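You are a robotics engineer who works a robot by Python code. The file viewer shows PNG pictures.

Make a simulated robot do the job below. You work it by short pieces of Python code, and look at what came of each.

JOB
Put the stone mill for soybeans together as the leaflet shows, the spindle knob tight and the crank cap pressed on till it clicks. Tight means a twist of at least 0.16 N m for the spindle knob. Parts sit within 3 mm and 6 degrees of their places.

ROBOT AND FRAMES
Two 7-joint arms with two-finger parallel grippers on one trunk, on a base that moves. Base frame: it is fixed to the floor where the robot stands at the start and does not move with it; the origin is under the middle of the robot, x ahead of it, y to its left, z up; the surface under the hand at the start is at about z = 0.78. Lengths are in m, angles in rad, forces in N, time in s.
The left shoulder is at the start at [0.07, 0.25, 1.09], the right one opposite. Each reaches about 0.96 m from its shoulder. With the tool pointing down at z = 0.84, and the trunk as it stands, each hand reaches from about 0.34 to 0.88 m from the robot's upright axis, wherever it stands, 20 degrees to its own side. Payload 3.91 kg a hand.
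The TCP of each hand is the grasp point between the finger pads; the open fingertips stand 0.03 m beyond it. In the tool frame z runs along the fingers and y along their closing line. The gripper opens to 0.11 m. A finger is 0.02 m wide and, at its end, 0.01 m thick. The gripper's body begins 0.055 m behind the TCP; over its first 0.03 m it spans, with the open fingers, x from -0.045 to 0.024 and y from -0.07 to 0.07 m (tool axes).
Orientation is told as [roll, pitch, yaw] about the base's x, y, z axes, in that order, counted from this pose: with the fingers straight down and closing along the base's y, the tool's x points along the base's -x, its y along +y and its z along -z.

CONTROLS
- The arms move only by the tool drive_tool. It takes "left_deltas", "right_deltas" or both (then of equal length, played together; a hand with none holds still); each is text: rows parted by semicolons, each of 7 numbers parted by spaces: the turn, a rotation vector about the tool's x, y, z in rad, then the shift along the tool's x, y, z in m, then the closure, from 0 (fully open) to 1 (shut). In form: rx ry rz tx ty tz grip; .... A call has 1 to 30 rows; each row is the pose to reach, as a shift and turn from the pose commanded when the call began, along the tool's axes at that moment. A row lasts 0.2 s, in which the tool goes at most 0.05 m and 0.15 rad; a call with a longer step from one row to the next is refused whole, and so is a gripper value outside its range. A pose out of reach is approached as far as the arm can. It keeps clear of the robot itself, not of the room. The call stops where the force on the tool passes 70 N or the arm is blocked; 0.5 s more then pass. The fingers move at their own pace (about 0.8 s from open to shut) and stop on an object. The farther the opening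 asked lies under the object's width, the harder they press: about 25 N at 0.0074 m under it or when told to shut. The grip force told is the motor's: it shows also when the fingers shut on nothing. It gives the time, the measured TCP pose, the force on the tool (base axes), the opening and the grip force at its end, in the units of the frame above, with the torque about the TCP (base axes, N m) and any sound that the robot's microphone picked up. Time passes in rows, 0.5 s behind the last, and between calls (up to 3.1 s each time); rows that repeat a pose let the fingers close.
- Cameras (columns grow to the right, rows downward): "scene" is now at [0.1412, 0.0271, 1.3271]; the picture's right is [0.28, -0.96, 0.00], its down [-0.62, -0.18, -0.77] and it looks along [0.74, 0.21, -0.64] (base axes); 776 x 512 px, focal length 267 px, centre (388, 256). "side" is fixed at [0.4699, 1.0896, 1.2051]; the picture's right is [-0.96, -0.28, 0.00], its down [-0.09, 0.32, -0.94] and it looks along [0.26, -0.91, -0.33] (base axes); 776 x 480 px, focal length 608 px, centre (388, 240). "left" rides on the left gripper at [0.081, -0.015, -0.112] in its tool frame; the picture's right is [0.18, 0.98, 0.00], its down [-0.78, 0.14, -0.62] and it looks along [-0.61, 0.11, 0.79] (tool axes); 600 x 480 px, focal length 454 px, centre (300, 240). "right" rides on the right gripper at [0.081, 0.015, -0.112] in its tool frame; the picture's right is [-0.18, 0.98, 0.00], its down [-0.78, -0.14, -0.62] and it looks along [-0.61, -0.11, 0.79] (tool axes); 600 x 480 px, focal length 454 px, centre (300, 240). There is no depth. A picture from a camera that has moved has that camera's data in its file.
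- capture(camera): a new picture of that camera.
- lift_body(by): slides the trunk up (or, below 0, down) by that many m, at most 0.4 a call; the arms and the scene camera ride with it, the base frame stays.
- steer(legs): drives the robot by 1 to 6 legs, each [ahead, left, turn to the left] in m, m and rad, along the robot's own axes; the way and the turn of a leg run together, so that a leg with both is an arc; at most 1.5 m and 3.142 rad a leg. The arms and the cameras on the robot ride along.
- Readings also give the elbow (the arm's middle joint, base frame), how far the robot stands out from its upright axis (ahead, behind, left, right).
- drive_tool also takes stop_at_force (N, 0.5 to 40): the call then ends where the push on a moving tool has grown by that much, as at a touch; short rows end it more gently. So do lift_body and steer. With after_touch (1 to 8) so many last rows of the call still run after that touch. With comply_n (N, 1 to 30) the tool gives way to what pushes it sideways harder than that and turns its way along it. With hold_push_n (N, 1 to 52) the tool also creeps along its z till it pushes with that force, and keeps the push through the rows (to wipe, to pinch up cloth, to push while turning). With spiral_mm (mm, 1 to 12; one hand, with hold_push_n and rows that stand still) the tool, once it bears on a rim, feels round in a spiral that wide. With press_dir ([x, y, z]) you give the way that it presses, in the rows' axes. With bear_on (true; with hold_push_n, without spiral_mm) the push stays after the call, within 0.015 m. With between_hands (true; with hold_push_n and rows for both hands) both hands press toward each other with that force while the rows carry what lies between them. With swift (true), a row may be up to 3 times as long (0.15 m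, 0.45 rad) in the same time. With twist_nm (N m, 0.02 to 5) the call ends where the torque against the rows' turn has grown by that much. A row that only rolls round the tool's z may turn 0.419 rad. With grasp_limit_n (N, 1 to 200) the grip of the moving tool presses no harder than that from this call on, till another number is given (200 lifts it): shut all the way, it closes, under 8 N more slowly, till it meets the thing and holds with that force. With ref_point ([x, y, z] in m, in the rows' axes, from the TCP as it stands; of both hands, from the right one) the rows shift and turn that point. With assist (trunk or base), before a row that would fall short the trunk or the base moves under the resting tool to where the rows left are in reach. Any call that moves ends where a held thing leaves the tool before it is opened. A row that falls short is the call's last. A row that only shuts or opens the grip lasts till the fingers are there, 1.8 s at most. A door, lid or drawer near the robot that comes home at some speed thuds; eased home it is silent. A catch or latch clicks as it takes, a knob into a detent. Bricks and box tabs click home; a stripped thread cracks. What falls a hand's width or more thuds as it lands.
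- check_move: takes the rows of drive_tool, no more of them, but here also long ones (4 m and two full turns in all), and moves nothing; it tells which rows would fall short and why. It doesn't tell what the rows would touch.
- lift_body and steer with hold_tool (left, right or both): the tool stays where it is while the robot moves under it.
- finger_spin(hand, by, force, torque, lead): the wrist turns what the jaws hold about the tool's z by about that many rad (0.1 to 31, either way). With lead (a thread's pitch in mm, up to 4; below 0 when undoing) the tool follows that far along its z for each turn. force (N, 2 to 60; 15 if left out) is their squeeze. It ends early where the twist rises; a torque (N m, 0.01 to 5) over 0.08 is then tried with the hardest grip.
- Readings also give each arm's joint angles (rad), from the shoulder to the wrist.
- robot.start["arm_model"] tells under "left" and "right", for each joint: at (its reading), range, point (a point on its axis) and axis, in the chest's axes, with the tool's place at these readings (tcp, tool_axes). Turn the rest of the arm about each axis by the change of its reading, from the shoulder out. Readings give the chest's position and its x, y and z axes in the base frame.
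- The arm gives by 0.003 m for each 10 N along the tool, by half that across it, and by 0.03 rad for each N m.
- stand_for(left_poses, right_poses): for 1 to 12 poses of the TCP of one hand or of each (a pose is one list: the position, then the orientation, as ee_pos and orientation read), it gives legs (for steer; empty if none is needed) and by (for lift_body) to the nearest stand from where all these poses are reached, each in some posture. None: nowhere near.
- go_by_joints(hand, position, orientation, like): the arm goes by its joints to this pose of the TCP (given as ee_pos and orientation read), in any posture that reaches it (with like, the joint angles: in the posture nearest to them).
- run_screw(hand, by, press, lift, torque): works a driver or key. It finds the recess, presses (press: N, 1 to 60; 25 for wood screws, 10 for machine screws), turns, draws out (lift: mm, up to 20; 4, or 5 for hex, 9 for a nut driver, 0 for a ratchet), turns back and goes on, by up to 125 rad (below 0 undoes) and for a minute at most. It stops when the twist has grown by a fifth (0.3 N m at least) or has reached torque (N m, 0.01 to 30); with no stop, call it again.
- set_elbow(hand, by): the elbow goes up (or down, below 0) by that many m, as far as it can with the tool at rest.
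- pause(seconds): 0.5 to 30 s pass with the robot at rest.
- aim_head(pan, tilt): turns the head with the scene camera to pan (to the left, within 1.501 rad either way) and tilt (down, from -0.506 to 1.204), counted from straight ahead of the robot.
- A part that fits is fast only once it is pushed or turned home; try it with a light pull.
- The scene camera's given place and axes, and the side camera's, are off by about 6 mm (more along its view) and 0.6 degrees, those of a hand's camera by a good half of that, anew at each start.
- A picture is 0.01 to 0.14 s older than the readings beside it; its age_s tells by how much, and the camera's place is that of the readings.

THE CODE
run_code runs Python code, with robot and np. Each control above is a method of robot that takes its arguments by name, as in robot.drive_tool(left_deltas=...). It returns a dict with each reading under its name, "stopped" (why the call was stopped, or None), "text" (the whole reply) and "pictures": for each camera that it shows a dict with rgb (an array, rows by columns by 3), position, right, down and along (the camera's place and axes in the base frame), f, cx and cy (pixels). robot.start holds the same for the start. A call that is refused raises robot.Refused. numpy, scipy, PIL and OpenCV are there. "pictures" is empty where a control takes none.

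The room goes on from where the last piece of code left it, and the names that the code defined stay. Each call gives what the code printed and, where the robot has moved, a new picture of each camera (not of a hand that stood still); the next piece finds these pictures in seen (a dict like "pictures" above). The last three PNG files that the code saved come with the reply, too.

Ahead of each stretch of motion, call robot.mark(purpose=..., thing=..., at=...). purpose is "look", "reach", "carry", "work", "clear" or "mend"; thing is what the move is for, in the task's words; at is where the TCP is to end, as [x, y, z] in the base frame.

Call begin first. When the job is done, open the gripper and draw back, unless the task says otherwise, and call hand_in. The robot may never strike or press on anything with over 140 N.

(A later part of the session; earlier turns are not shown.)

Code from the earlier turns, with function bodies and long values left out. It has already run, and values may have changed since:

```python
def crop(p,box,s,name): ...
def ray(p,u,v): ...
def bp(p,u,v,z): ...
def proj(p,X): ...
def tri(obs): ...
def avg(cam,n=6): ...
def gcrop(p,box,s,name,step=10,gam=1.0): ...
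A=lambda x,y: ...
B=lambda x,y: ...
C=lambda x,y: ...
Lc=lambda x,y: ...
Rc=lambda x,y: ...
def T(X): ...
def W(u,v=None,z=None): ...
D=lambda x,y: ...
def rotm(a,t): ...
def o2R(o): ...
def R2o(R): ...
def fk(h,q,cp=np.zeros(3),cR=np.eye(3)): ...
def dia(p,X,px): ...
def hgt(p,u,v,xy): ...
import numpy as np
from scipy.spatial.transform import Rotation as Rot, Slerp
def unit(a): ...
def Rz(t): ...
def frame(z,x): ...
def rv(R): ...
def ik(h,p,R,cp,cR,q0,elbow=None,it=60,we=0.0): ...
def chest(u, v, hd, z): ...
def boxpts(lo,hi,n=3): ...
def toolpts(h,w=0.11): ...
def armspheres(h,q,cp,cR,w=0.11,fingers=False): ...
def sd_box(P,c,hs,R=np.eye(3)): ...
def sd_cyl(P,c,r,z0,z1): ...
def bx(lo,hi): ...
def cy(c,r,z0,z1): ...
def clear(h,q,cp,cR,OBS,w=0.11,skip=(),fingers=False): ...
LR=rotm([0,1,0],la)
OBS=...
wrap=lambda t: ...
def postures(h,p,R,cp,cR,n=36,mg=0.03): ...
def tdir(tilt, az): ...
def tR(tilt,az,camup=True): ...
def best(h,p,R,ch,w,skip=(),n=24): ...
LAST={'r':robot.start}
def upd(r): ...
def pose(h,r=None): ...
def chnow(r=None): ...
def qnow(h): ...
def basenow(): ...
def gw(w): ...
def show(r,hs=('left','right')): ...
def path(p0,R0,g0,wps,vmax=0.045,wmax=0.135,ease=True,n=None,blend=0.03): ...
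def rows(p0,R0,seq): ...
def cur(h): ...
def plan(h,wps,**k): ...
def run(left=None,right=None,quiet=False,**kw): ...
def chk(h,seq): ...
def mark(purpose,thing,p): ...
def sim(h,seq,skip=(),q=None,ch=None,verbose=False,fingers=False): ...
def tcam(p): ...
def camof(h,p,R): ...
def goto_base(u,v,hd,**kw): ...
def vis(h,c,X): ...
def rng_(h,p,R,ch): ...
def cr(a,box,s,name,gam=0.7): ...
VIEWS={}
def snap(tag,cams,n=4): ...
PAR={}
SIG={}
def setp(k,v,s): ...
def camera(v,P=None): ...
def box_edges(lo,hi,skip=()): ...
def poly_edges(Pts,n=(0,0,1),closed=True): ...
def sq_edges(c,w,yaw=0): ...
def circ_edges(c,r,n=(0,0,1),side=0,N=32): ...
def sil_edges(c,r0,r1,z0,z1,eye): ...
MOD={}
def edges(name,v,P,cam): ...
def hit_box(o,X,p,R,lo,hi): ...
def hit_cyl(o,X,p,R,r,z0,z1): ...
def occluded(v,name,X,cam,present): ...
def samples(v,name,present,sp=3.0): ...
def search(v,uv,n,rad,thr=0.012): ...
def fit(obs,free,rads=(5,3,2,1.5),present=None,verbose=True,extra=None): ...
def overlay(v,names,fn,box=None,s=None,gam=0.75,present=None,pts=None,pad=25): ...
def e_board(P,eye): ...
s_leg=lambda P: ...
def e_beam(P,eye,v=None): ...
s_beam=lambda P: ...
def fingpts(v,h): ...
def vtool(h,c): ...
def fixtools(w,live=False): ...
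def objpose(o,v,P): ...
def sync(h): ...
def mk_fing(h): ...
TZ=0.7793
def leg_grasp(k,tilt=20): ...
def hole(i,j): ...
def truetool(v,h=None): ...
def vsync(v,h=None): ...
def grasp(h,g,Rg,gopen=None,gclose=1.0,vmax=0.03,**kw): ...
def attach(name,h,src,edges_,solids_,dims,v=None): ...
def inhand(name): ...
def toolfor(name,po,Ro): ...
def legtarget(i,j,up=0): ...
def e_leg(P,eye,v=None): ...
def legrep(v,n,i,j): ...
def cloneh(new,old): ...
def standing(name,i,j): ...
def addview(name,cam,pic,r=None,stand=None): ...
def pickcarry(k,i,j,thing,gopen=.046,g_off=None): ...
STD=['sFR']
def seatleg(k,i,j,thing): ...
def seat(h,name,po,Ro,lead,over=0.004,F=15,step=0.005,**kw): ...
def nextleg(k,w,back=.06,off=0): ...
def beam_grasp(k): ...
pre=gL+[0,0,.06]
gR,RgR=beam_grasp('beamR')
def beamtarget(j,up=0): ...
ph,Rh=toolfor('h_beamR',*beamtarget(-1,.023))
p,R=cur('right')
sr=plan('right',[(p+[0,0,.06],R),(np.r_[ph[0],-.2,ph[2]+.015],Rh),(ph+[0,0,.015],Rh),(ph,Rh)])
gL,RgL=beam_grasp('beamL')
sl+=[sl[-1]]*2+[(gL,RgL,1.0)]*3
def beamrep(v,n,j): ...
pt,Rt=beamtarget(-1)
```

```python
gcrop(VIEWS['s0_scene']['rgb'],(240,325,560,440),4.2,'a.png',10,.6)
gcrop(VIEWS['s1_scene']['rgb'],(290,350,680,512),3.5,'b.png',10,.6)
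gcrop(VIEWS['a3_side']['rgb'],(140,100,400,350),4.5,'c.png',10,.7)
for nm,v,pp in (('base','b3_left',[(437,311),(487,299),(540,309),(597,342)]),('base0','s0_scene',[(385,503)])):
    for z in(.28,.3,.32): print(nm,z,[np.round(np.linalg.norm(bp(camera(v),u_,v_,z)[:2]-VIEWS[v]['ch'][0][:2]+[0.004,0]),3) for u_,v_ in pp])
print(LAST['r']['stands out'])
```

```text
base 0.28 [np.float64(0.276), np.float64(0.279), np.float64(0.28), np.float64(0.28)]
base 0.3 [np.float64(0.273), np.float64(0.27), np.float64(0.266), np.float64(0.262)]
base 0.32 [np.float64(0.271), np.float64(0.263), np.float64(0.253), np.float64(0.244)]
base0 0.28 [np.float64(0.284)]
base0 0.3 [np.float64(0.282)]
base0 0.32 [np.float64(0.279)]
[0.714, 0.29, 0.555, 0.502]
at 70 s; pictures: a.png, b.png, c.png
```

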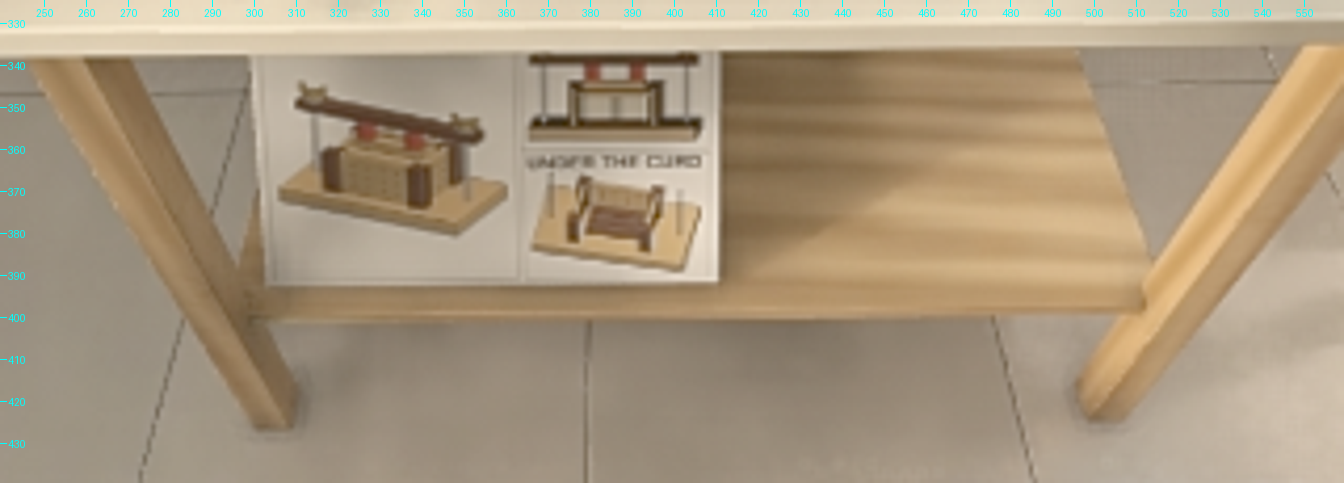

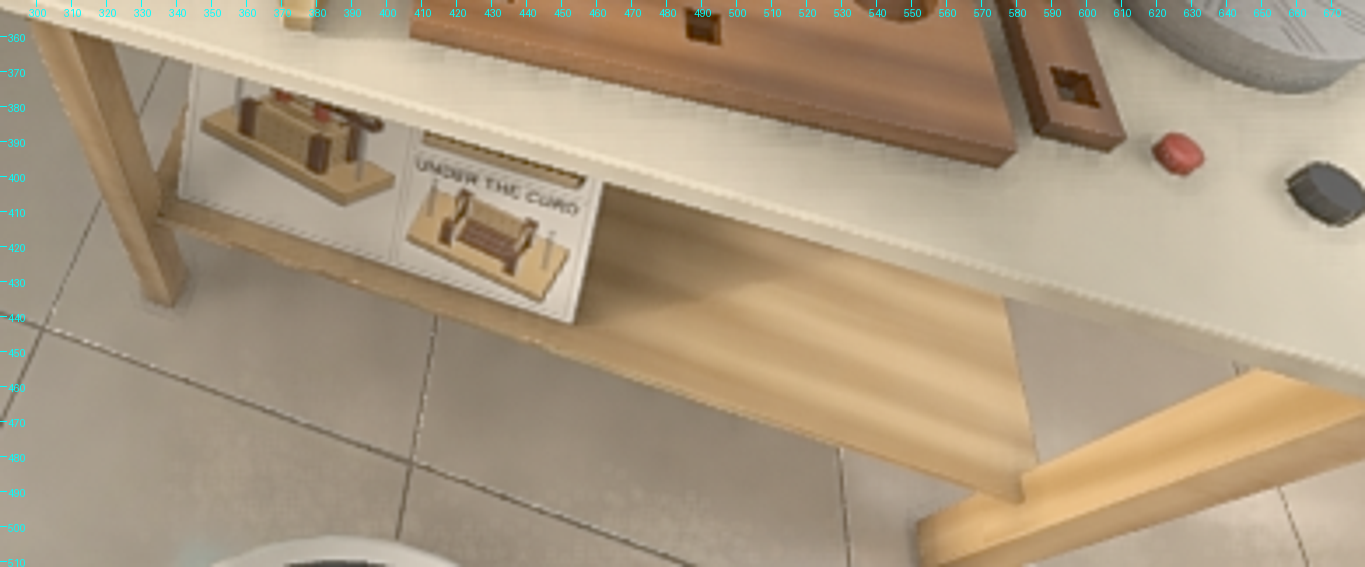

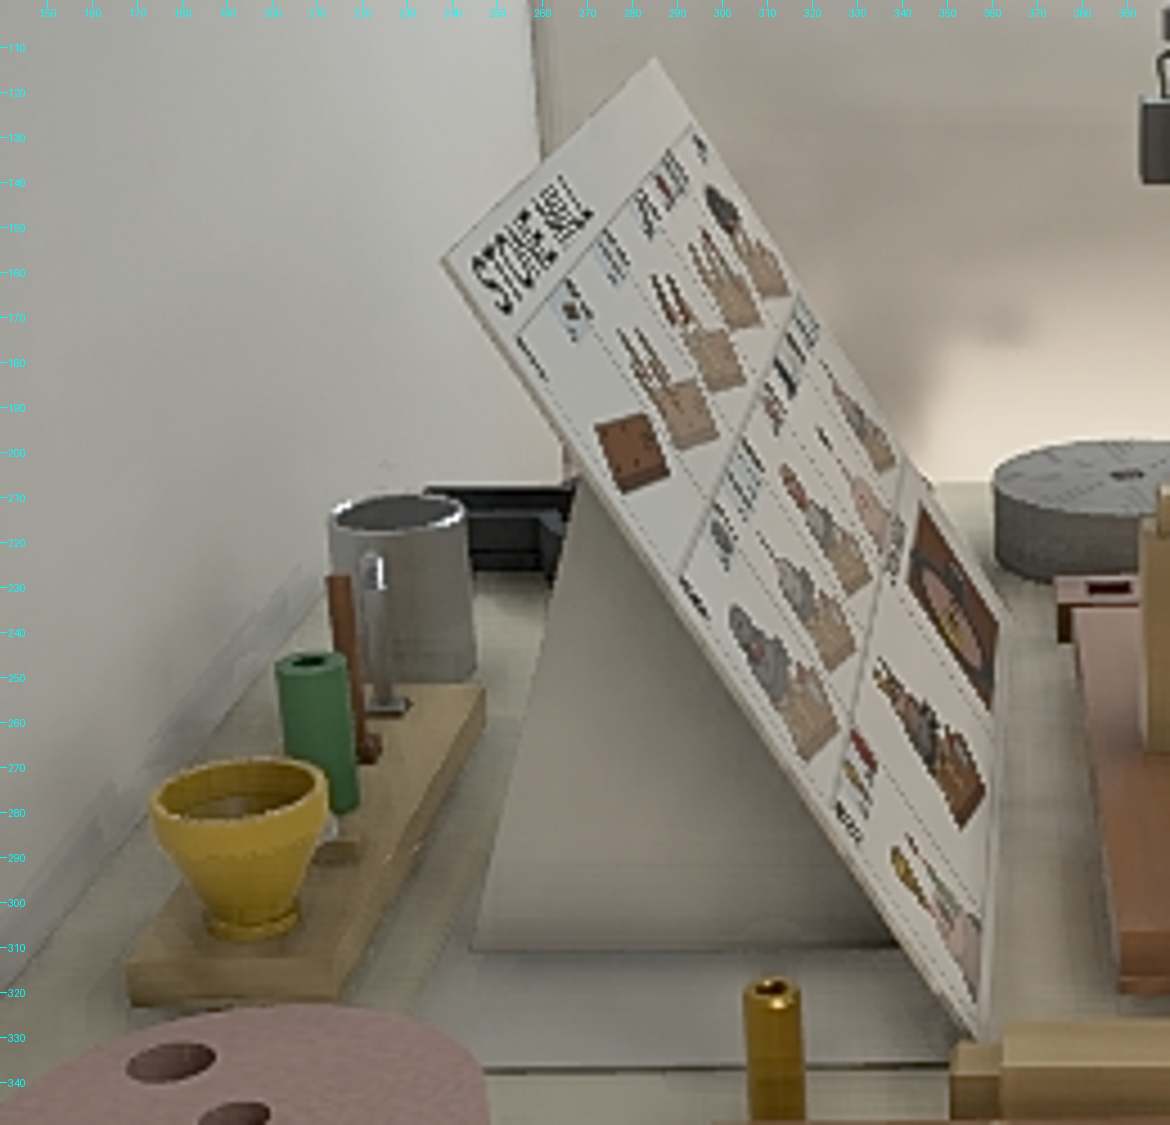

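```python
c0,c1,cs=camera('s0_scene'),camera('s1_scene'),camera('a3_side')
Aa=lambda x,y:g_(x,y,(240,325),4.2);Bb=lambda x,y:g_(x,y,(290,350),3.5);Cc=lambda x,y:g_(x,y,(140,100),4.5)
def g_(x,y,box,s): return (box[0]+x/s-0.5, box[1]+y/s-0.5)
print('shelf R',tri([(c0,*Aa(1143,311)),(c1,*Bb(1022,499))]))
print('decoy BR',tri([(c0,*Aa(718,282)),(c1,*Bb(576,324))]))
print('leg foot L',bp(c0,*Aa(257,429),0),bp(c0,*Aa(293,429),0),'R',bp(c0,*Aa(1087,421),0))
print('plate',bp(cs,*Cc(600,1070),.781),bp(cs,*Cc(430,990),.781),'gusset',bp(cs,*Cc(472,950),.782),bp(cs,*Cc(895,945),.782))
print('gusset top',[ (lambda d:cs['position']+d*(vv-cs['position'][1])/d[1])(ray(cs,*Cc(580,480))) for vv in(.03,)])
print('leaf',tri([(c0,330+62/7-.5,145+76/7-.5),(cs,*Cc(442,258))])[0],tri([(c0,330+1060/7-.5,145+68/7-.5),(cs,*Cc(655,58))])[0])
for k,(x,y,z) in {'hopper':(253,925,.797),'sleeve':(330,806,.797),'pin':(366,757,.797),'spindle':(386,708,.797),'mug':(410,676,.7795)}.items(): print(k,bp(cs,*Cc(x,y),z))
OBS['stand']=lambda P:np.minimum(sd_box(P,[.94,-.09,.85],[.012,.125,.11]),sd_box(P,[.96,-.09,.81],[.028,.125,.05]))
OBS['frame']=bx([.578,-.112,.8],[.752,.058,.92])
for bu in(.22,.24):
  ch=chest(bu,-.08,0,1.15);res=[]
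  for tilt in(30,40,50):
    for az in(20,35,50,65,80):
        b=best('right',np.array([1.068,-.255,.84]),tR(tilt,az,True),ch,.08,skip=('mug',))
        if b: res.append((b[0],b[1],tilt,az,b[2].round(2)))
  for x in sorted(res,key=lambda x:-x[0][0])[:6]: print(bu,x)
```

```text
shelf R (array([ 0.5973, -0.5044,  0.2077]), [array([ 0.5, -0.4]), array([-0.8,  0.2])])
decoy BR (array([ 0.609 , -0.1005,  0.2489]), [array([ 0.4, -0.2]), array([-0.5,  0.1])])
leg foot L [0.5685 0.372  0.    ] [0.5682 0.3344 0.    ] R [ 0.5694 -0.4953  0.    ]
plate [0.9201 0.1312 0.781 ] [0.9869 0.074  0.781 ] gusset [0.9785 0.0458 0.782 ] [0.8312 0.045  0.782 ]
gusset top [array([0.9322, 0.03  , 0.9476])]
leaf [0.9481 0.1308 1.0443] [ 0.9478 -0.2898  1.0446]
hopper [1.0502 0.0554 0.797 ]
sleeve [ 1.0502 -0.0479  0.797 ]
pin [ 1.0485 -0.0968  0.797 ]
spindle [ 1.0533 -0.1505  0.797 ]
mug [ 1.0643 -0.2353  0.7795]
0.22 ((0.0413, 'basin', 'body'), np.float64(2.36), 50, 65, array([ 1.1 ,  0.28, -0.73,  0.61,  1.55, -1.12,  1.94]))
0.22 ((0.0348, 'leaf', 'fore'), np.float64(1.57), 50, 50, array([ 1.3 ,  0.47, -1.56,  0.87,  2.09, -0.61,  2.29]))
0.22 ((0.0312, 'leaf', 'fore'), np.float64(1.57), 40, 65, array([ 1.35,  0.33, -1.56,  0.58,  2.15, -0.97,  2.  ]))
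0.22 ((0.0172, 'leaf', 'fore'), np.float64(1.57), 40, 50, array([ 1.34,  0.42, -1.57,  0.81,  1.91, -0.76,  2.45]))
0.22 ((0.0064, 'leaf', 'wrist'), np.float64(2.09), 50, 35, array([ 1.03,  0.44, -0.98,  1.03,  1.18, -0.72,  2.89]))
0.22 ((0.0063, 'leaf', 'fore'), np.float64(1.57), 30, 65, array([ 1.38,  0.25, -1.57,  0.49,  1.98, -1.08,  2.1 ]))
0.24 ((0.0413, 'basin', 'body'), np.float64(2.36), 50, 65, array([ 1.02,  0.33, -0.71,  0.78,  1.51, -1.12,  2.03]))
0.24 ((0.0379, 'leaf', 'fore'), np.float64(1.57), 50, 50, array([ 1.29,  0.53, -1.56,  1.  ,  2.01, -0.57,  2.38]))
0.24 ((0.0365, 'wall', 'body'), np.float64(1.83), 40, 65, array([ 1.24,  0.4 , -1.28,  0.76,  1.83, -1.01,  2.14]))
0.24 ((0.0299, 'wall', 'body'), np.float64(-3.14), 50, 80, array([ 1.13,  0.08,  0.04,  0.38,  0.88, -1.47,  1.58]))
0.24 ((0.0277, 'wall', 'body'), np.float64(2.36), 40, 80, array([ 1.2 ,  0.21, -0.75,  0.44,  1.46, -1.35,  1.74]))
0.24 ((0.0206, 'leaf', 'fore'), np.float64(1.57), 40, 50, array([ 1.33,  0.48, -1.57,  0.95,  1.84, -0.74,  2.54]))
at 70 s; pictures: none, as the robot has not moved
```

```python
OBS['leaf']=lambda P:sd_box(P,[.873,-.08,.916],[.003,.212,.152],LR)
OBS['stand']=lambda P:np.minimum(sd_box(P,[.935,-.08,.85],[.012,.127,.11]),sd_box(P,[.955,-.08,.81],[.028,.127,.05]))
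OBS.update({'hopper':cy((1.05,.055),.03,.78,.848),'sleeve':cy((1.05,-.05),.013,.78,.855),'pin':cy((1.05,-.1),.006,.78,.872),'spindle':cy((1.053,-.15),.006,.78,.866),'mug':cy((1.064,-.24),.031,.78,.856)})
FRAME=OBS.pop('frame')
def placed(name,po,Ro,edges_,solids_,dims):
    setp(name,np.r_[po,np.arctan2(Ro[1,0],Ro[0,0]),0,0],[.001]*3+[.01]*3);MOD[name]=dict(pose=name,dims=dims,edges=edges_,solids=solids_)
placed('pbR',*beamtarget(-1),e_beam,s_beam,['d_beam']);STD.append('pbR')
p,R=cur('right');Rm=tR(45,60,True);pw=np.array([.70,-.37,1.0])
sr=[(p,R,gw(.056))]+path(p,R,gw(.056),[(p+[0,-.005,.05],R),(p+[.01,-.13,.08],Rot.from_rotvec(rv(Rm@R.T)*.3).as_matrix()@R),(pw,Rm,gw(.085))])
sim('right',sr,fingers=True,verbose=True);chk('right',sr)
fit({'f1_left':['h_beamL']},['h_beamL'],rads=(6,3,1.5),verbose=2);PAR['h_beamL'][3:5]*=.5
ph,Rh=toolfor('h_beamL',*beamtarget(1,.023));p,R=cur('left')
sl=plan('left',[(p+[0,0,.055],R),(np.r_[.70,.15,ph[2]+.015],Rh),(ph+[0,0,.015],Rh),(ph,Rh)],vmax=.035)
sl=[(p,R,1.0)]+sl
sim('left',sl,fingers=True)
t_,Q_=inhand('h_beamL');LP=boxpts([-.085,-.019,-.02],[.085,.019,0],5)@Q_.T+t_
print([min((round(float(f(LP@R.T+p).min()),3),k_) for k_,f in OBS.items()) for p,R,_ in sl])
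print([round(float(np.linalg.norm(a[0]-b[0])),2) for a,b in zip(sl,sr)])
```

```text
0 [ 0.655  -0.0876  0.9262] [ 1.61  0.53 -1.54  1.86 -1.53  1.62 -1.87] 0.0 (0.0253, 'sNR', 'fing')
1 [ 0.655  -0.089   0.9406] [ 1.63  0.53 -1.52  1.85 -1.51  1.64 -1.87] 0.0 (0.0246, 'sNR', 'fing')
2 [ 0.6553 -0.0951  0.9657] [ 1.66  0.54 -1.5   1.85 -1.47  1.67 -1.87] 0.0 (0.0356, 'sNR', 'fing')
3 [ 0.6568 -0.1144  0.9815] [ 1.67  0.6  -1.47  1.85 -1.42  1.67 -1.82] 0.0 (0.0509, 'sNR', 'fing')
4 [ 0.6587 -0.139   0.9874] [ 1.66  0.67 -1.45  1.85 -1.38  1.66 -1.76] 0.0 (0.0599, 'sNR', 'fing')
5 [ 0.6607 -0.1637  0.9933] [ 1.65  0.74 -1.43  1.85 -1.34  1.64 -1.71] 0.0 (0.0712, 'sFR', 'fing')
6 [ 0.6627 -0.1883  0.9992] [ 1.65  0.81 -1.41  1.85 -1.31  1.62 -1.65] 0.0 (0.0874, 'sFR', 'fing')
7 [ 0.6648 -0.2116  1.0044] [ 1.64  0.87 -1.39  1.84 -1.27  1.6  -1.6 ] 0.0 (0.1068, 'sFR', 'fing')
8 [ 0.6674 -0.228   1.0058] [ 1.63  0.92 -1.38  1.84 -1.24  1.57 -1.54] 0.0 (0.1182, 'sFR', 'fing')
9 [ 0.6704 -0.2409  1.0053] [ 1.61  0.96 -1.37  1.83 -1.22  1.54 -1.46] 0.0 (0.1271, 'sFR', 'fing')
10 [ 0.6733 -0.2538  1.0047] [ 1.6   1.01 -1.37  1.82 -1.19  1.5  -1.39] 0.0 (0.1378, 'sFR', 'fing')
11 [ 0.6763 -0.2666  1.0042] [ 1.59  1.05 -1.36  1.82 -1.17  1.45 -1.32] 0.0 (0.1502, 'sFR', 'fing')
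12 [ 0.6792 -0.2795  1.0037] [ 1.57  1.09 -1.36  1.82 -1.15  1.41 -1.25] 0.0 (0.1574, 'board', 'fing')
13 [ 0.6822 -0.2924  1.0032] [ 1.56  1.13 -1.35  1.81 -1.14  1.36 -1.17] 0.0 (0.1539, 'leaf', 'fing')
14 [ 0.6851 -0.3053  1.0026] [ 1.55  1.16 -1.35  1.81 -1.12  1.31 -1.09] 0.0 (0.1488, 'leaf', 'fing')
15 [ 0.6881 -0.3181  1.0021] [ 1.54  1.2  -1.35  1.81 -1.11  1.26 -1.01] 0.0 (0.1451, 'leaf', 'fing')
16 [ 0.691  -0.331   1.0016] [ 1.53  1.24 -1.35  1.82 -1.1   1.21 -0.93] 0.0 (0.1442, 'leaf', 'fing')
17 [ 0.694  -0.3439  1.0011] [ 1.52  1.27 -1.36  1.82 -1.1   1.16 -0.85] 0.0 (0.1453, 'leaf', 'fing')
18 [ 0.697  -0.3567  1.0005] [ 1.51  1.31 -1.36  1.82 -1.1   1.11 -0.75] 0.0 (0.1472, 'leaf', 'fing')
19 [ 0.699  -0.3658  1.0002] [ 1.51  1.33 -1.36  1.82 -1.1   1.07 -0.69] 0.0 (0.1494, 'bed', 'fing')
20 [ 0.7  -0.37  1.  ] [ 1.5   1.34 -1.37  1.83 -1.1   1.06 -0.66] 0.0001 (0.1487, 'bed', 'fing')
sim right rows 21 worst (0.0246, 'sNR', 'fing', 1) ikerr 0.0001 q [ 1.5   1.34 -1.37  1.83 -1.1   1.06 -0.66]
check right : every row is in reach
h_beamL [-0.0111 -0.0013  0.0108 -0.0045  0.0204 -0.0012] +- [ 0.1  0.1  0.5 14.   9.5  2. ]
{'f1_left': (136, 0.16)}
sim left rows 13 worst (0.0028, 'table', 'fing', 0) ikerr 0.0001 q [ 1.62  0.43 -1.5   1.82  1.63 -1.65  1.44]
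[(-0.0, 'table'), (0.011, 'table'), (0.028, 'bush'), (0.024, 'bush'), (0.04, 'bush'), (0.036, 'leaf'), (0.05, 'leaf'), (0.07, 'leaf'), (0.048, 'sFL'), (0.025, 'sFL'), (0.02, 'sFL'), (0.016, 'sFL'), (0.007, 'sFL')]
[0.35, 0.35, 0.35, 0.36, 0.36, 0.36, 0.36, 0.36, 0.34, 0.32, 0.31, 0.31, 0.32]
at 70 s; pictures: scene, side
```

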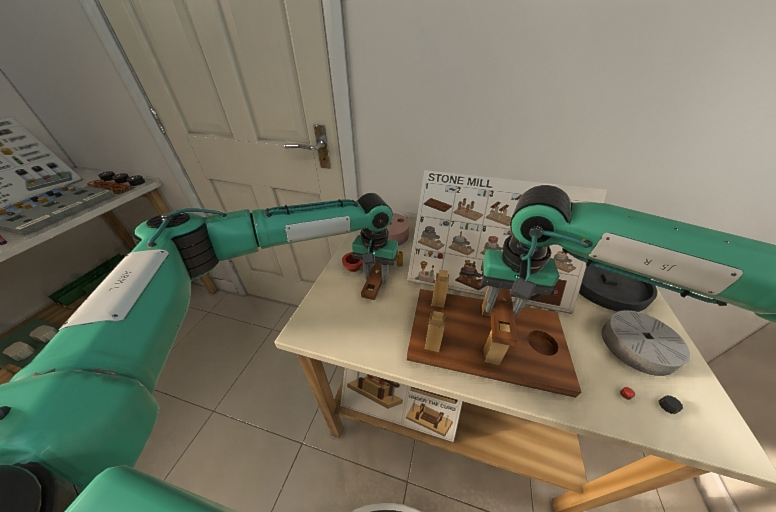

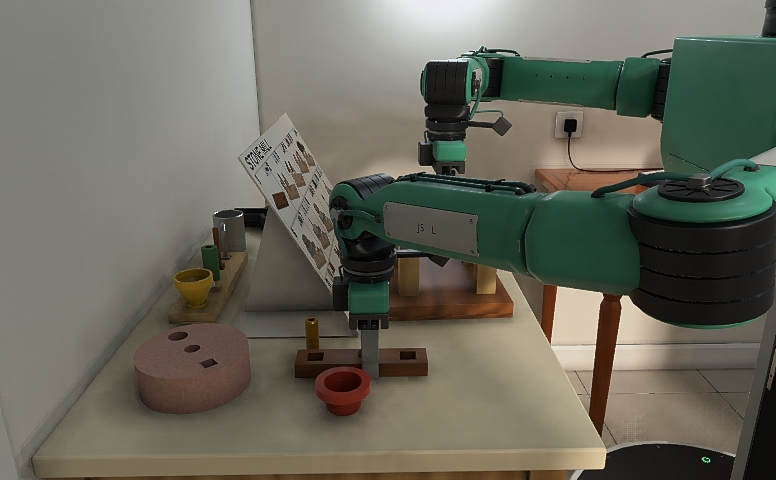

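```python
SIG['h_beamL'][3:5]=.004;PAR['h_beamL'][3:5]=0
fit({'f1_left':['h_beamL']},['h_beamL'],rads=(3,1.5),verbose=2)
ph,Rh=toolfor('h_beamL',*beamtarget(1,.023));p,R=cur('left')
sl=[(p,R,1.0)]+plan('left',[(p+[0,0,.055],R),(np.r_[.70,.15,ph[2]+.015],Rh),(ph+[0,0,.015],Rh),(ph,Rh)],n=20)
mark('carry','left beam',ph)
r=run(left=sl,right=sr)
snap('g1',['left','right','scene','side'],4)
fit({'g1_left':['board','h_beamL']+STD},['view_g1_left','h_beamL'],rads=(6,3,1.5),verbose=2);vsync('g1_left');beamrep('g1_left','h_beamL',1)
overlay('g1_left',['board','h_beamL']+STD,'a.png',box=(0,0,600,350))
fit({'g1_scene':['board']+STD,'g1_side':['pbR']},['view_g1_scene','pbR'],rads=(2,1.5),present=['board','h_beamL']+STD);print(beamtarget(-1)[0])
```

```text
h_beamL [-0.0112 -0.0013  0.0101 -0.0001  0.0019 -0.0027] +- [0.1 0.1 0.3 3.9 3.8 2.3]
{'f1_left': (135, 0.21)}
t 75.3 stopped: None
  left p [0.6523 0.0314 0.9436] z [ 0.002  0.008 -1.   ] x [-0.999 -0.049 -0.002] F [-1.5 -0.4 -1.2] Tq [ 0.02  0.03 -0.01] w 0.0372 ff 24.6 q [ 1.61  0.42 -1.5   1.81  1.62 -1.66  1.45]
  right p [ 0.7008 -0.3699  0.9991] z [ 0.349  0.614 -0.708] x [0.356 0.612 0.706] F [-0.1 -0.2 -0.3] Tq [-0.01  0.    0.01] w 0.0843 ff 0.1 q [ 1.47  1.34 -1.33  1.83 -1.11  1.06 -0.65]
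  | left joints allow a turn about the tool's z of: [4.363, -1.571]
  | right joints allow a turn about the tool's z of: [3.665, -2.269]
view_g1_left [ 0.0003  0.0001  0.0004  0.0008 -0.0015 -0.0007] +- [0.4 0.4 0.5 1.4 1.2 1.5]
h_beamL [-0.0113 -0.0014  0.0103 -0.0008  0.001  -0.0038] +- [0.1 0.1 0.3 3.9 3.8 1.9]
{'g1_left': (278, 0.2)}
vsync left [ 0.9769 -1.7288 -2.0356] [ 0.0053  0.0006 -0.0004]
beam off mm [ 1.0493 -1.7582 20.7187] rot [ 0.2611 -0.0219 -0.0822]
a.png g1_left box (0, 0, 600, 350) scale 2.167
pbR [ 0.6666 -0.0875  0.9119  0.0458  0.0006 -0.    ] +- [0.4 0.4 0.3 5.2 8.5 4.9]
{'g1_scene': (334, 0.11), 'g1_side': (64, 0.2)}
[ 0.6667 -0.0874  0.9119]
at 75 s; pictures: scene, right, left, side, a.png
```

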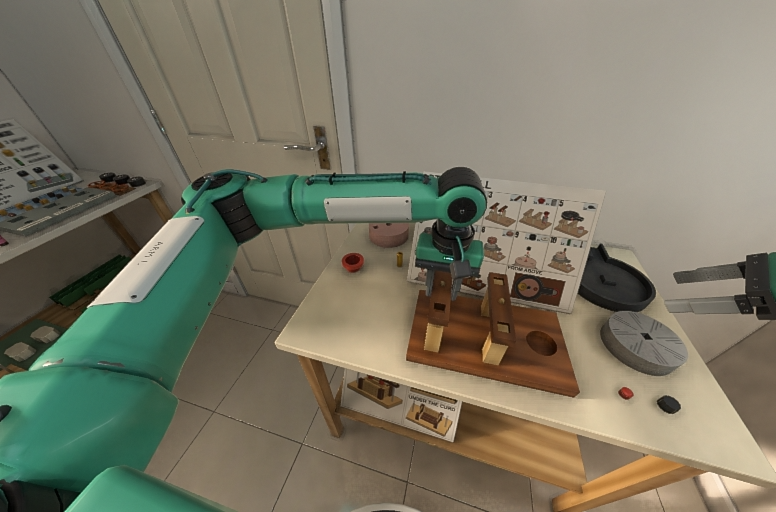

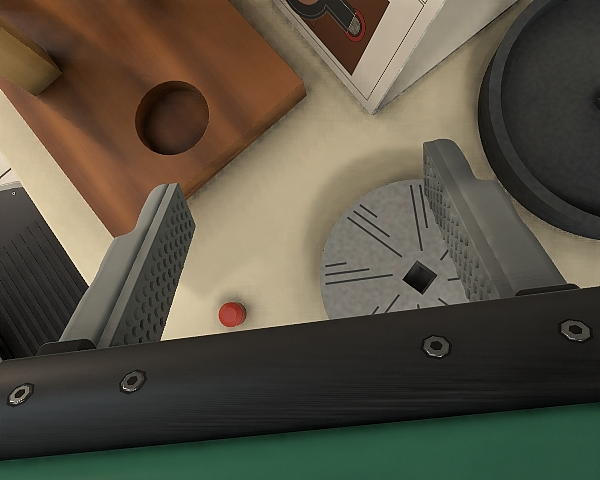

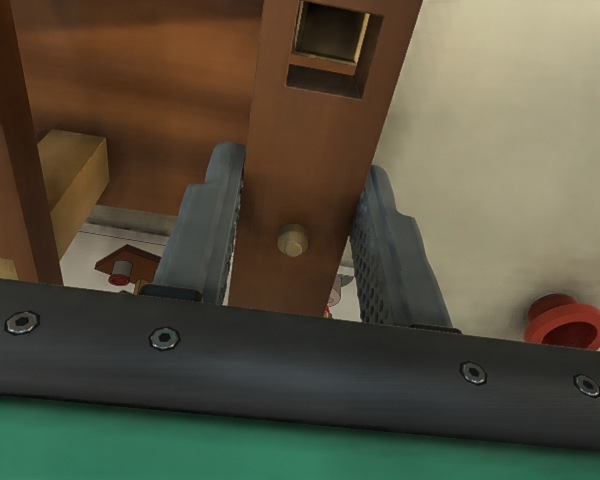

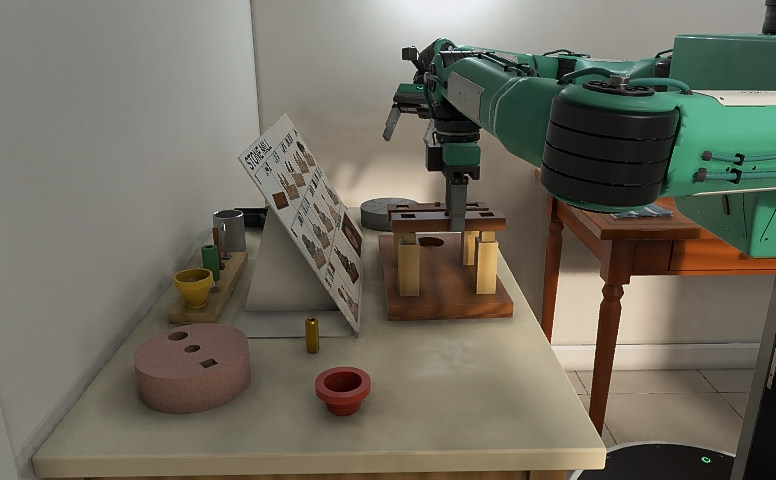

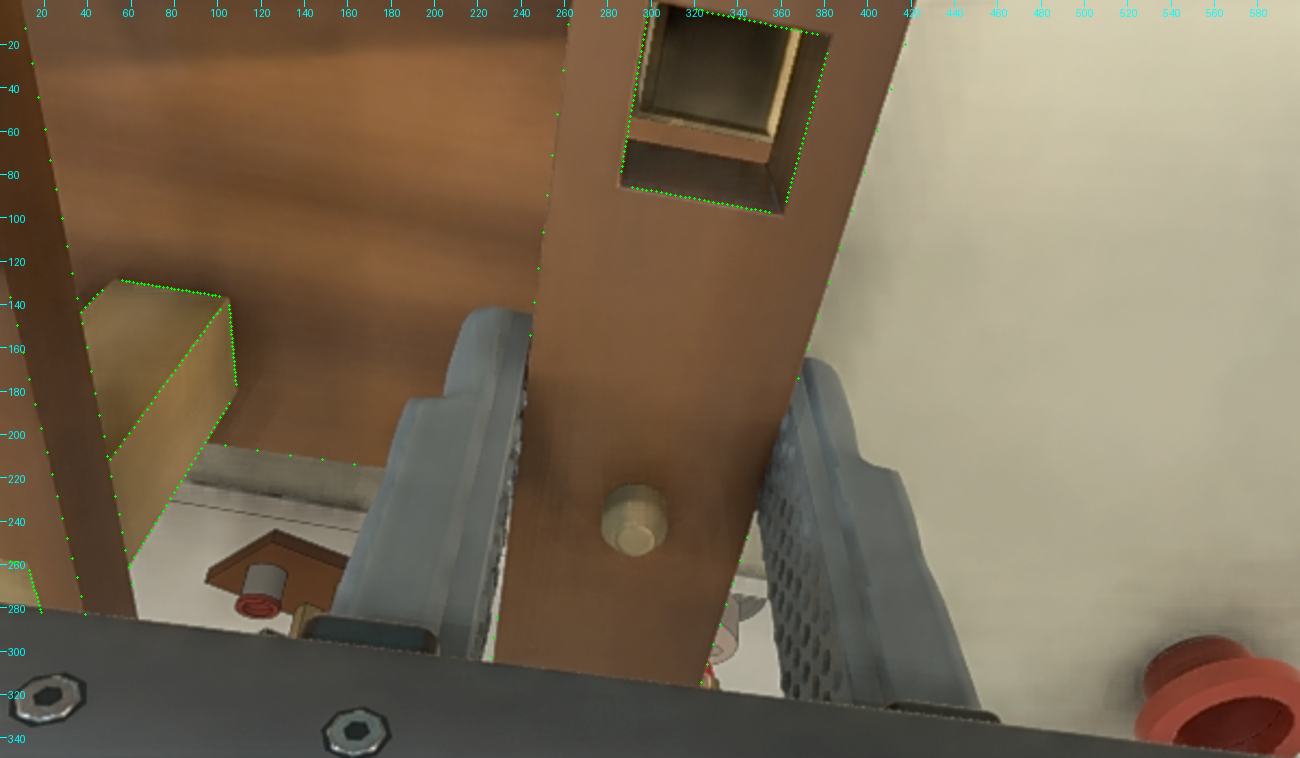

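```python
pt,Rt=beamtarget(1);mark('work','left beam',toolfor('h_beamL',pt,Rt)[0])
r=seat('left','h_beamL',pt,Rt,.0185,over=.007,step=.004)
snap('g2',['left'],4);cloneh('h_beamLc','h_beamL');SIG['h_beamLc'][3:5]=.005
fit({'g2_left':['board','h_beamLc']+STD},['view_g2_left','h_beamLc'],rads=(6,3,1.5),verbose=2);vsync('g2_left');beamrep('g2_left','h_beamLc',1)
# round parts
def rev(name,posev,dims,sig,rings,sils,solids,extra=None):
    """rings: f(d)->[(r,z,normal_z,side)], sils: f(d)->[(r0,r1,z0,z1)]"""
    dn='d_'+name;setp(dn,dims,sig)
    def e(P,eye,v=None):
        d=P[dn];E=[]
        for (r_,z_,nz,sd_) in rings(d): E+=circ_edges([0,0,z_],r_,(0,0,nz),sd_,N=40)
        for (r0,r1,z0,z1) in sils(d): E+=sil_edges(np.zeros(3),r0,r1,z0,z1,eye)
        if extra: E+=extra(d)
        return E
    setp(name,posev,[.01,.01,.0005,.2][:len(posev)]);MOD[name]=dict(pose=name,dims=[dn],edges=e,solids=lambda P:solids(P[dn]))
rev('strainer',[.808,.295,TZ],[.0325,.033,.008,.022,.0215,.0235],.002,lambda d:[(d[0],d[1],1,1),(d[0],d[1]-d[2],-1,1),(d[3],d[1],1,0),(d[4],0,-1,1)],lambda d:[(d[0],d[0],d[1]-d[2],d[1]),(d[4],d[5],0,d[1]-d[2])],lambda d:[('c',d[0],d[1]-d[2],d[1]),('c',d[4],0,d[1])])
rev('bed',[.742,-.41,TZ,0.5],[.068,.042,.018],.002,lambda d:[(d[0],d[1],1,1),(d[0],0,-1,1)],lambda d:[(d[0],d[0],0,d[1])],lambda d:[('c',d[0],0,d[1])],lambda d:sq_edges([0,0,d[1]],d[2]))
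rev('bush',[.858,.166,TZ],[.0075,.048,.0045],.002,lambda d:[(d[0]-.0005,d[1],1,1),(d[2],d[1],1,0),(d[0]-.0005,0,-1,1)],lambda d:[(d[0],d[0],0.002,d[1]-.002)],lambda d:[('c',d[0],0,d[1])])
rev('runner',[1.0,.24,TZ,2.3],[.071,.048,.01,.044,.013,.048,.016],.002,lambda d:[(d[0],d[1],1,1),(d[0],0,-1,1),(d[2],d[1],1,0)],lambda d:[(d[0],d[0],0,d[1])],lambda d:[('c',d[0],0,d[1])],lambda d:circ_edges([-d[3],0,d[1]],d[4])+sq_edges([d[5],0,d[1]],d[6]))
rev('knob',[.612,-.414,TZ],[.014,.02],.002,lambda d:[(d[0]-.001,d[1],1,1),(d[0],0,-1,1)],lambda d:[(d[0],d[0],0,d[1]-.002)],lambda d:[('c',d[0],0,d[1])])
rev('cap',[.613,-.346,TZ],[.009,.016,.006],.002,lambda d:[(d[2],d[1],1,0),(d[0],0,-1,1)],lambda d:[(d[0],d[0],0,d[1]-.002)],lambda d:[('c',d[0],0,d[1])])
for v in('s0_right','a1_right','g1_right'): print(v,[bp(camera(v),*uv,.8213) for uv in {'s0_right':[(225.5,254),(234.5,262),(226,268),(216.5,260.5)],'a1_right':[(118,196),(135,215),(113,226),(95,206)],'g1_right':[(419,261),(437,275),(421,294),(401,279)]}[v]])
overlay('g1_side',['strainer','bush','runner'],'a.png');overlay('s0_right',['bed','knob','cap'],'b.png');overlay('s0_left',['strainer','bush','runner'],'c.png')
```

```text
t 77.7 stopped: stopped in row 8 (left hand): the force on the tool changed by as much as was asked; the commanded pose now lies on the row's line, as far along as the tool got
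  left p [0.6515 0.0332 0.9244] z [ 0.002 -0.002 -1.   ] x [-0.999 -0.048 -0.002] F [-0.5 -0.8 -0.3] Tq [ 0.01 -0.01 -0.03] w 0.0372 ff 25.1 q [ 1.58  0.43 -1.51  1.82  1.59 -1.63  1.44]
  | left joints allow a turn about the tool's z of: [4.363, -1.571]
  | stopped in row 8 (left hand): the force on the tool changed by as much as was asked; the commanded pose now lies on the row's line, as far along as the tool got
  off seat mm [ 2.6255 -0.3975  1.2963] deg [ 0.0204 -0.0564  0.0289]
view_g2_left [ 0.0008 -0.0004  0.0001  0.0014 -0.0006  0.0001] +- [0.4 0.4 0.3 1.5 1.3 1.5]
h_beamLc [-0.0113 -0.0014  0.01   -0.0014  0.0021 -0.0021] +- [0.1 0.1 0.3 4.8 4.6 2.2]
{'g2_left': (266, 0.16)}
vsync left [-1.3532  0.3822 -0.4674] [-0.0017  0.0016 -0.0031]
beam off mm [ 1.2479 -0.0151  1.1121] rot [-0.1082  0.0966 -0.0512]
s0_right [array([ 0.7297, -0.403 ,  0.8213]), array([ 0.7453, -0.4002,  0.8213]), array([ 0.7487, -0.4146,  0.8213]), array([ 0.7333, -0.4182,  0.8213])]
a1_right [array([ 0.7304, -0.4041,  0.8213]), array([ 0.7443, -0.3995,  0.8213]), array([ 0.7499, -0.4154,  0.8213]), array([ 0.7348, -0.4199,  0.8213])]
g1_right [array([ 0.7462, -0.4002,  0.8213]), array([ 0.7495, -0.4147,  0.8213]), array([ 0.7332, -0.4181,  0.8213]), array([ 0.7292, -0.4023,  0.8213])]
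a.png g1_side box (105, 291, 397, 440) scale 4.452
b.png s0_right box (123, 104, 308, 327) scale 4.484
c.png s0_left box (159, 121, 355, 341) scale 4.545
at 78 s; pictures: scene, left, side, a.png, b.png, c.png
```

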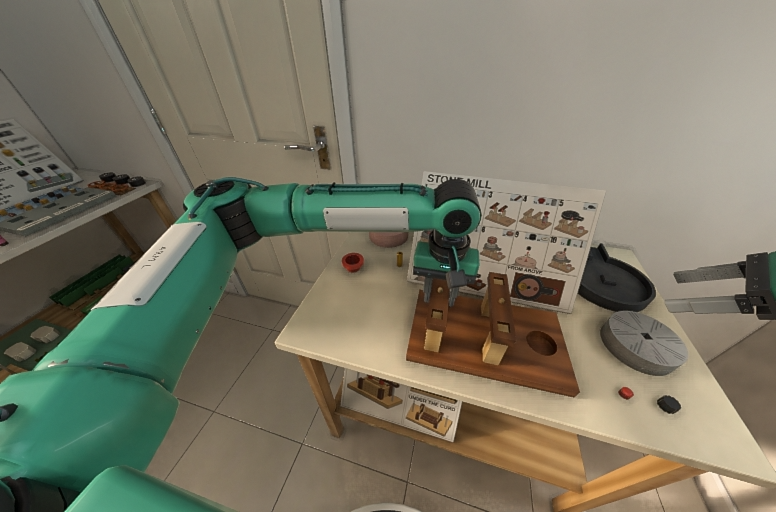

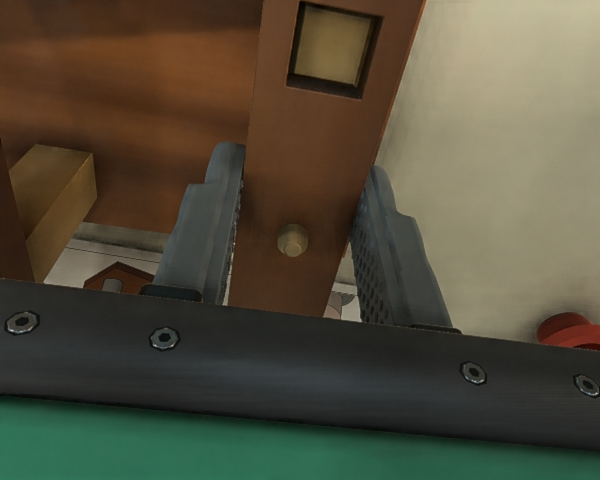

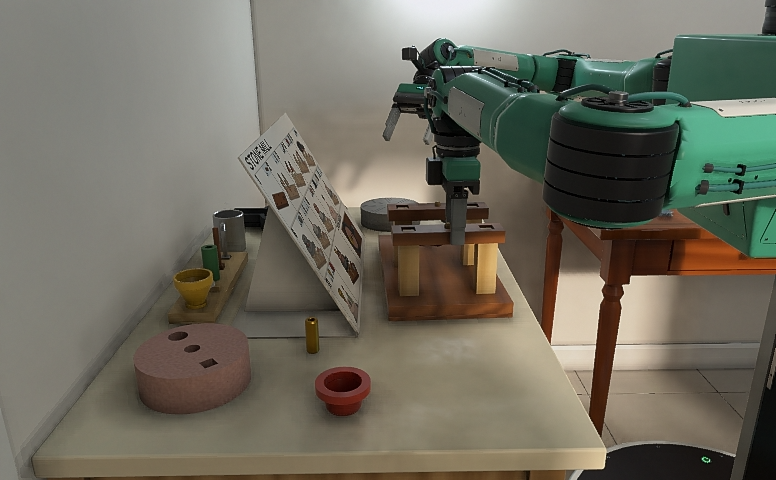

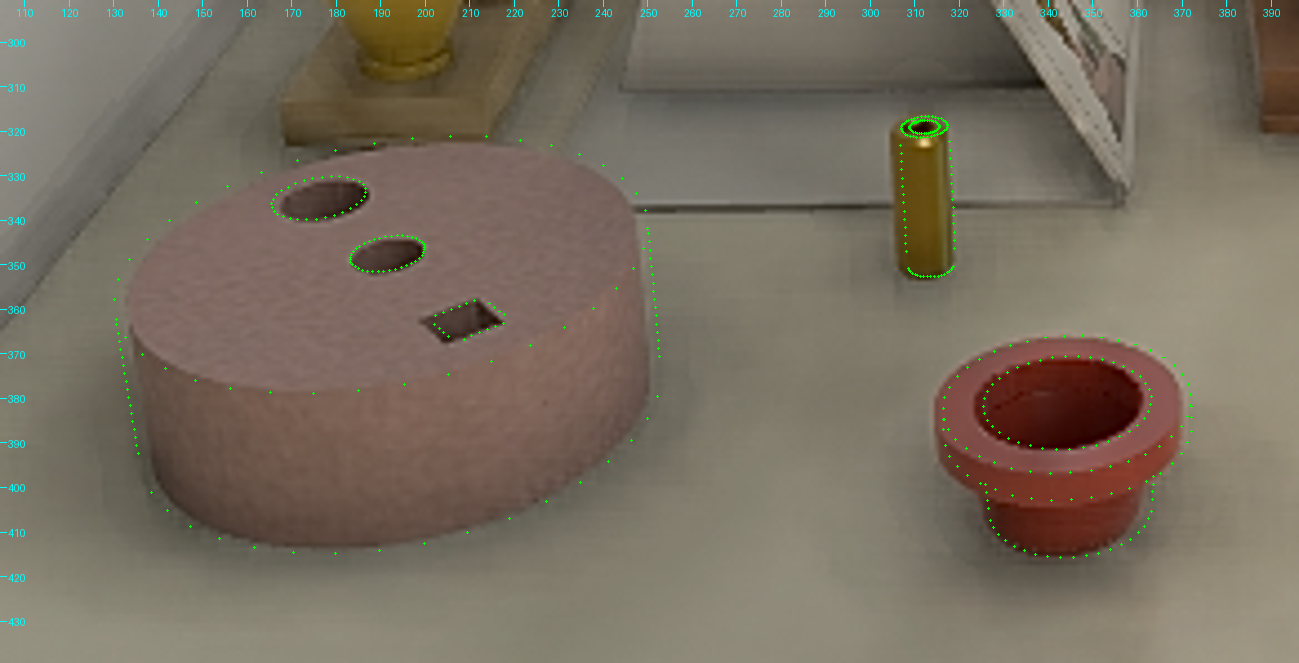

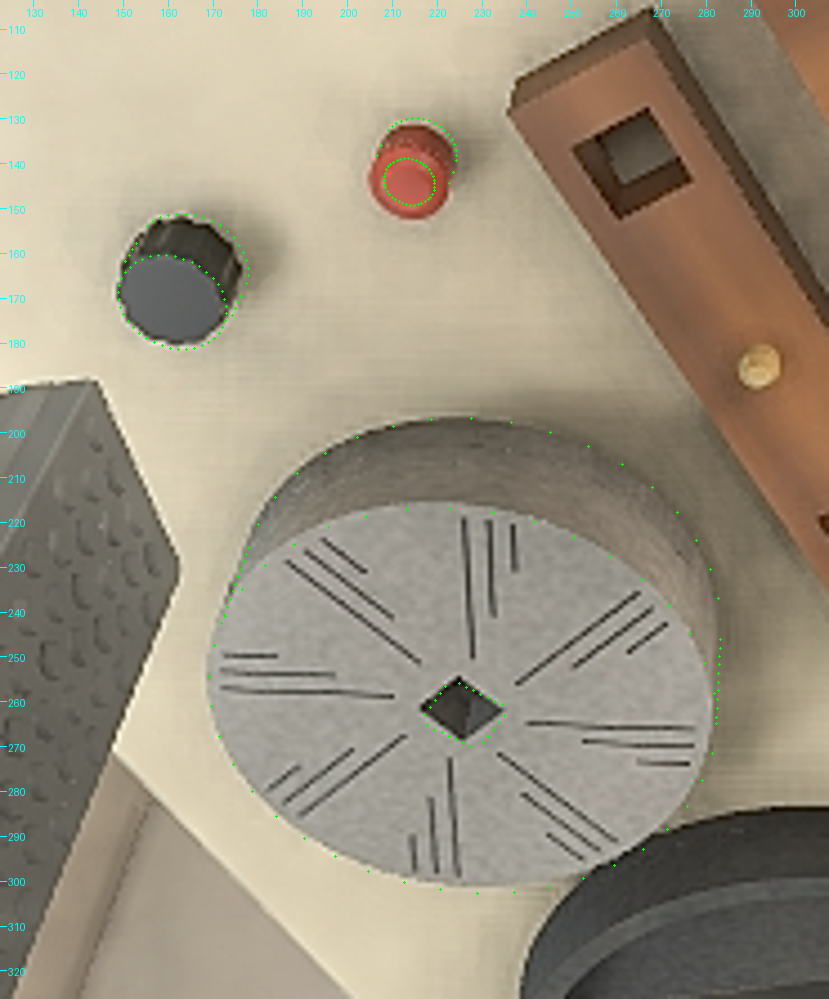

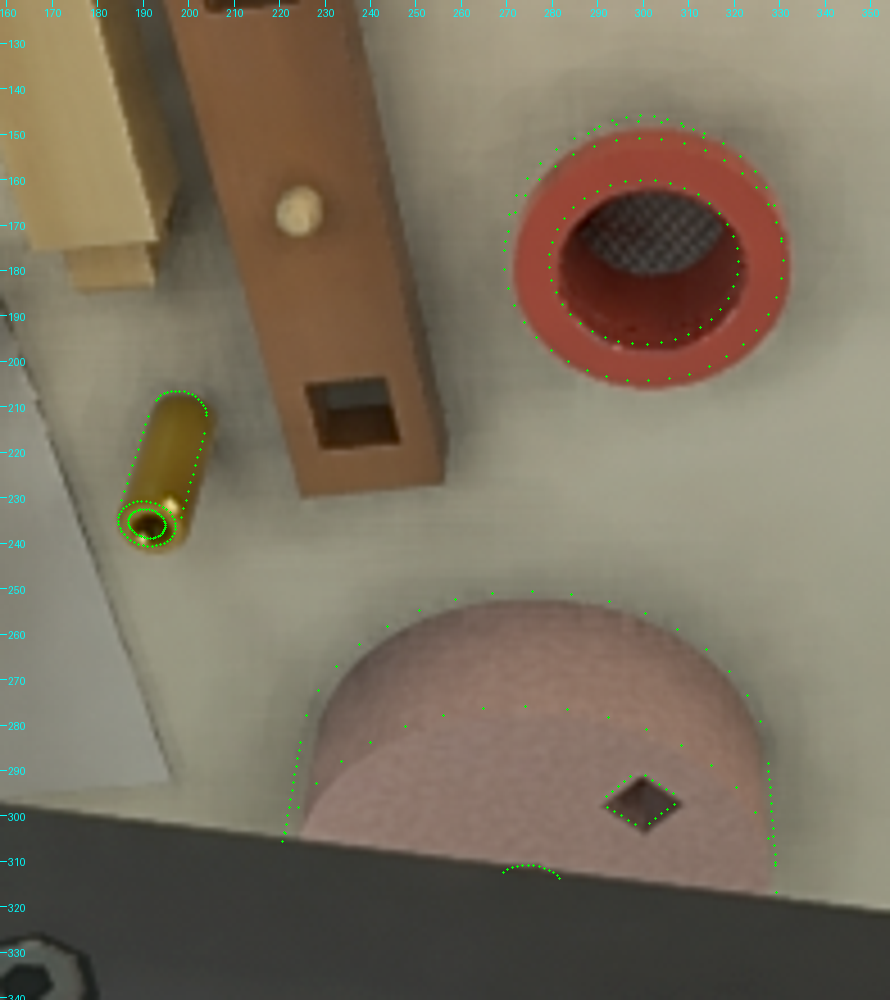

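```python
PAR['bed']=np.array([.7395,-.409,TZ,.23]);PAR['d_bed'][2]=.0158
fit({'g1_right':['board','sNR','bed','cap']},['view_g1_right','bed','cap'],rads=(5,3,1.5),verbose=2)
ob={'g1_side':['strainer','bush','runner'],'s0_side':['bed','knob'],'s0_right':['bed','knob','cap'],'s0_left':['strainer','bush','runner'],'s0_scene':['strainer','bush','runner','bed','knob','cap'],'s1_scene':['strainer','bush','runner','bed','knob','cap'],'a1_right':['bed'],'g1_right':['bed','cap'],'e1_left':['strainer'],'a4_left':['strainer','bush'],'b1_left':['bed','cap'],'s2_right':['runner','bush'],'e1_right':['cap']}
fit({'s2_right':['runner','bush']},['view_s2_right'],rads=(4,2),verbose=2)
N_=['strainer','bush','runner','bed','knob','cap']
fit(ob,N_+['d_'+k for k in N_]+['view_s2_right','view_e1_left'],rads=(4,3,1.5))
overlay('g1_side',['strainer','bush','runner'],'a.png');overlay('g1_right',['bed','cap','board'],'b.png',box=(0,0,600,350))
gcrop(VIEWS['s1_scene']['rgb'],(570,230,700,380),7,'c.png',10,.45)
```

```text
view_g1_right [ 0.0017  0.0007  0.0004 -0.0012  0.0032 -0.0009] +- [0.5 0.6 0.5 1.5 1.4 1.2]
bed [ 0.7411 -0.4114  0.7793  0.2816] +- [ 0.4  0.3  0.5 40.4]
cap [ 0.6144 -0.348   0.7793] +- [0.4 0.3 0.5]
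{'g1_right': (267, 0.17)}
Traceback (most recent call last):
  File "code48", line 5, in <module>
    fit({'s2_right':['runner','bush']},['view_s2_right'],rads=(4,2),verbose=2)
    ~~~^^^^^^^^^^^^^^^^^^^^^^^^^^^^^^^^^^^^^^^^^^^^^^^^^^^^^^^^^^^^^^^^^^^^^^^
KeyError: 'view_s2_right'
at 78 s; pictures: none, as the robot has not moved
```

```python
setp('view_s2_right',np.zeros(6),np.r_[[.0009]*3,[.002]*3])
fit({'s2_right':['runner','bush']},['view_s2_right'],rads=(4,2),verbose=2)
N_=['strainer','bush','runner','bed','knob','cap']
fit(ob,N_+['d_'+k for k in N_]+['view_s2_right','view_e1_left'],rads=(4,3,1.5))
overlay('g1_side',['strainer','bush','runner'],'a.png');overlay('g1_right',['bed','cap','board'],'b.png',box=(0,0,600,350))
gcrop(VIEWS['s1_scene']['rgb'],(570,230,700,380),7,'c.png',10,.45)
```

```text
view_s2_right [-0.0004 -0.0006  0.0002  0.0005 -0.0003 -0.0013] +- [0.7 0.7 0.8 1.4 1.4 1.8]
{'s2_right': (131, 0.6)}
strainer [0.8101 0.2969 0.7797] +- [0.1 0.1 0.3]
bush [0.8597 0.1669 0.7797] +- [0.2 0.1 0.2]
runner [0.9997 0.2414 0.7793 2.2717] +- [0.2 0.2 0.3 6.7]
bed [ 0.7415 -0.4111  0.779   0.2627] +- [ 0.1  0.1  0.3 17.9]
knob [ 0.6121 -0.4157  0.7794] +- [0.2 0.3 0.4]
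cap [ 0.6141 -0.348   0.7793] +- [0.1 0.1 0.3]
d_strainer [0.0322 0.0336 0.0098 0.0217 0.0197 0.0254] +- [0.1 0.3 0.2 0.1 0.3 0.6]
d_bush [0.0085 0.0474 0.0048] +- [0.1 0.2 0.1]
d_runner [0.068  0.0479 0.0092 0.0427 0.0118 0.0459 0.0164] +- [0.2 0.3 0.2 0.6 0.3 0.5 0.6]
d_bed [0.068  0.0399 0.0167] +- [0.1 0.3 0.2]
d_knob [0.0134 0.0171] +- [0.1 0.4]
d_cap [0.0094 0.0158 0.0056] +- [0.1 0.4 0.1]
{'g1_side': (398, 0.16), 's0_side': (138, 0.23), 's0_right': (202, 0.16), 's0_left': (272, 0.18), 's0_scene': (538, 0.21), 's1_scene': (538, 0.18), 'a1_right': (92, 0.1), 'g1_right': (103, 0.19), 'e1_left': (62, 0.21), 'a4_left': (190, 0.29), 'b1_left': (68, 0.33), 's2_right': (134, 0.21), 'e1_right': (42, 0.45)}
a.png g1_side box (107, 291, 395, 440) scale 4.514
b.png g1_right box (0, 0, 600, 350) scale 2.167
at 78 s; pictures: a.png, b.png, c.png
```

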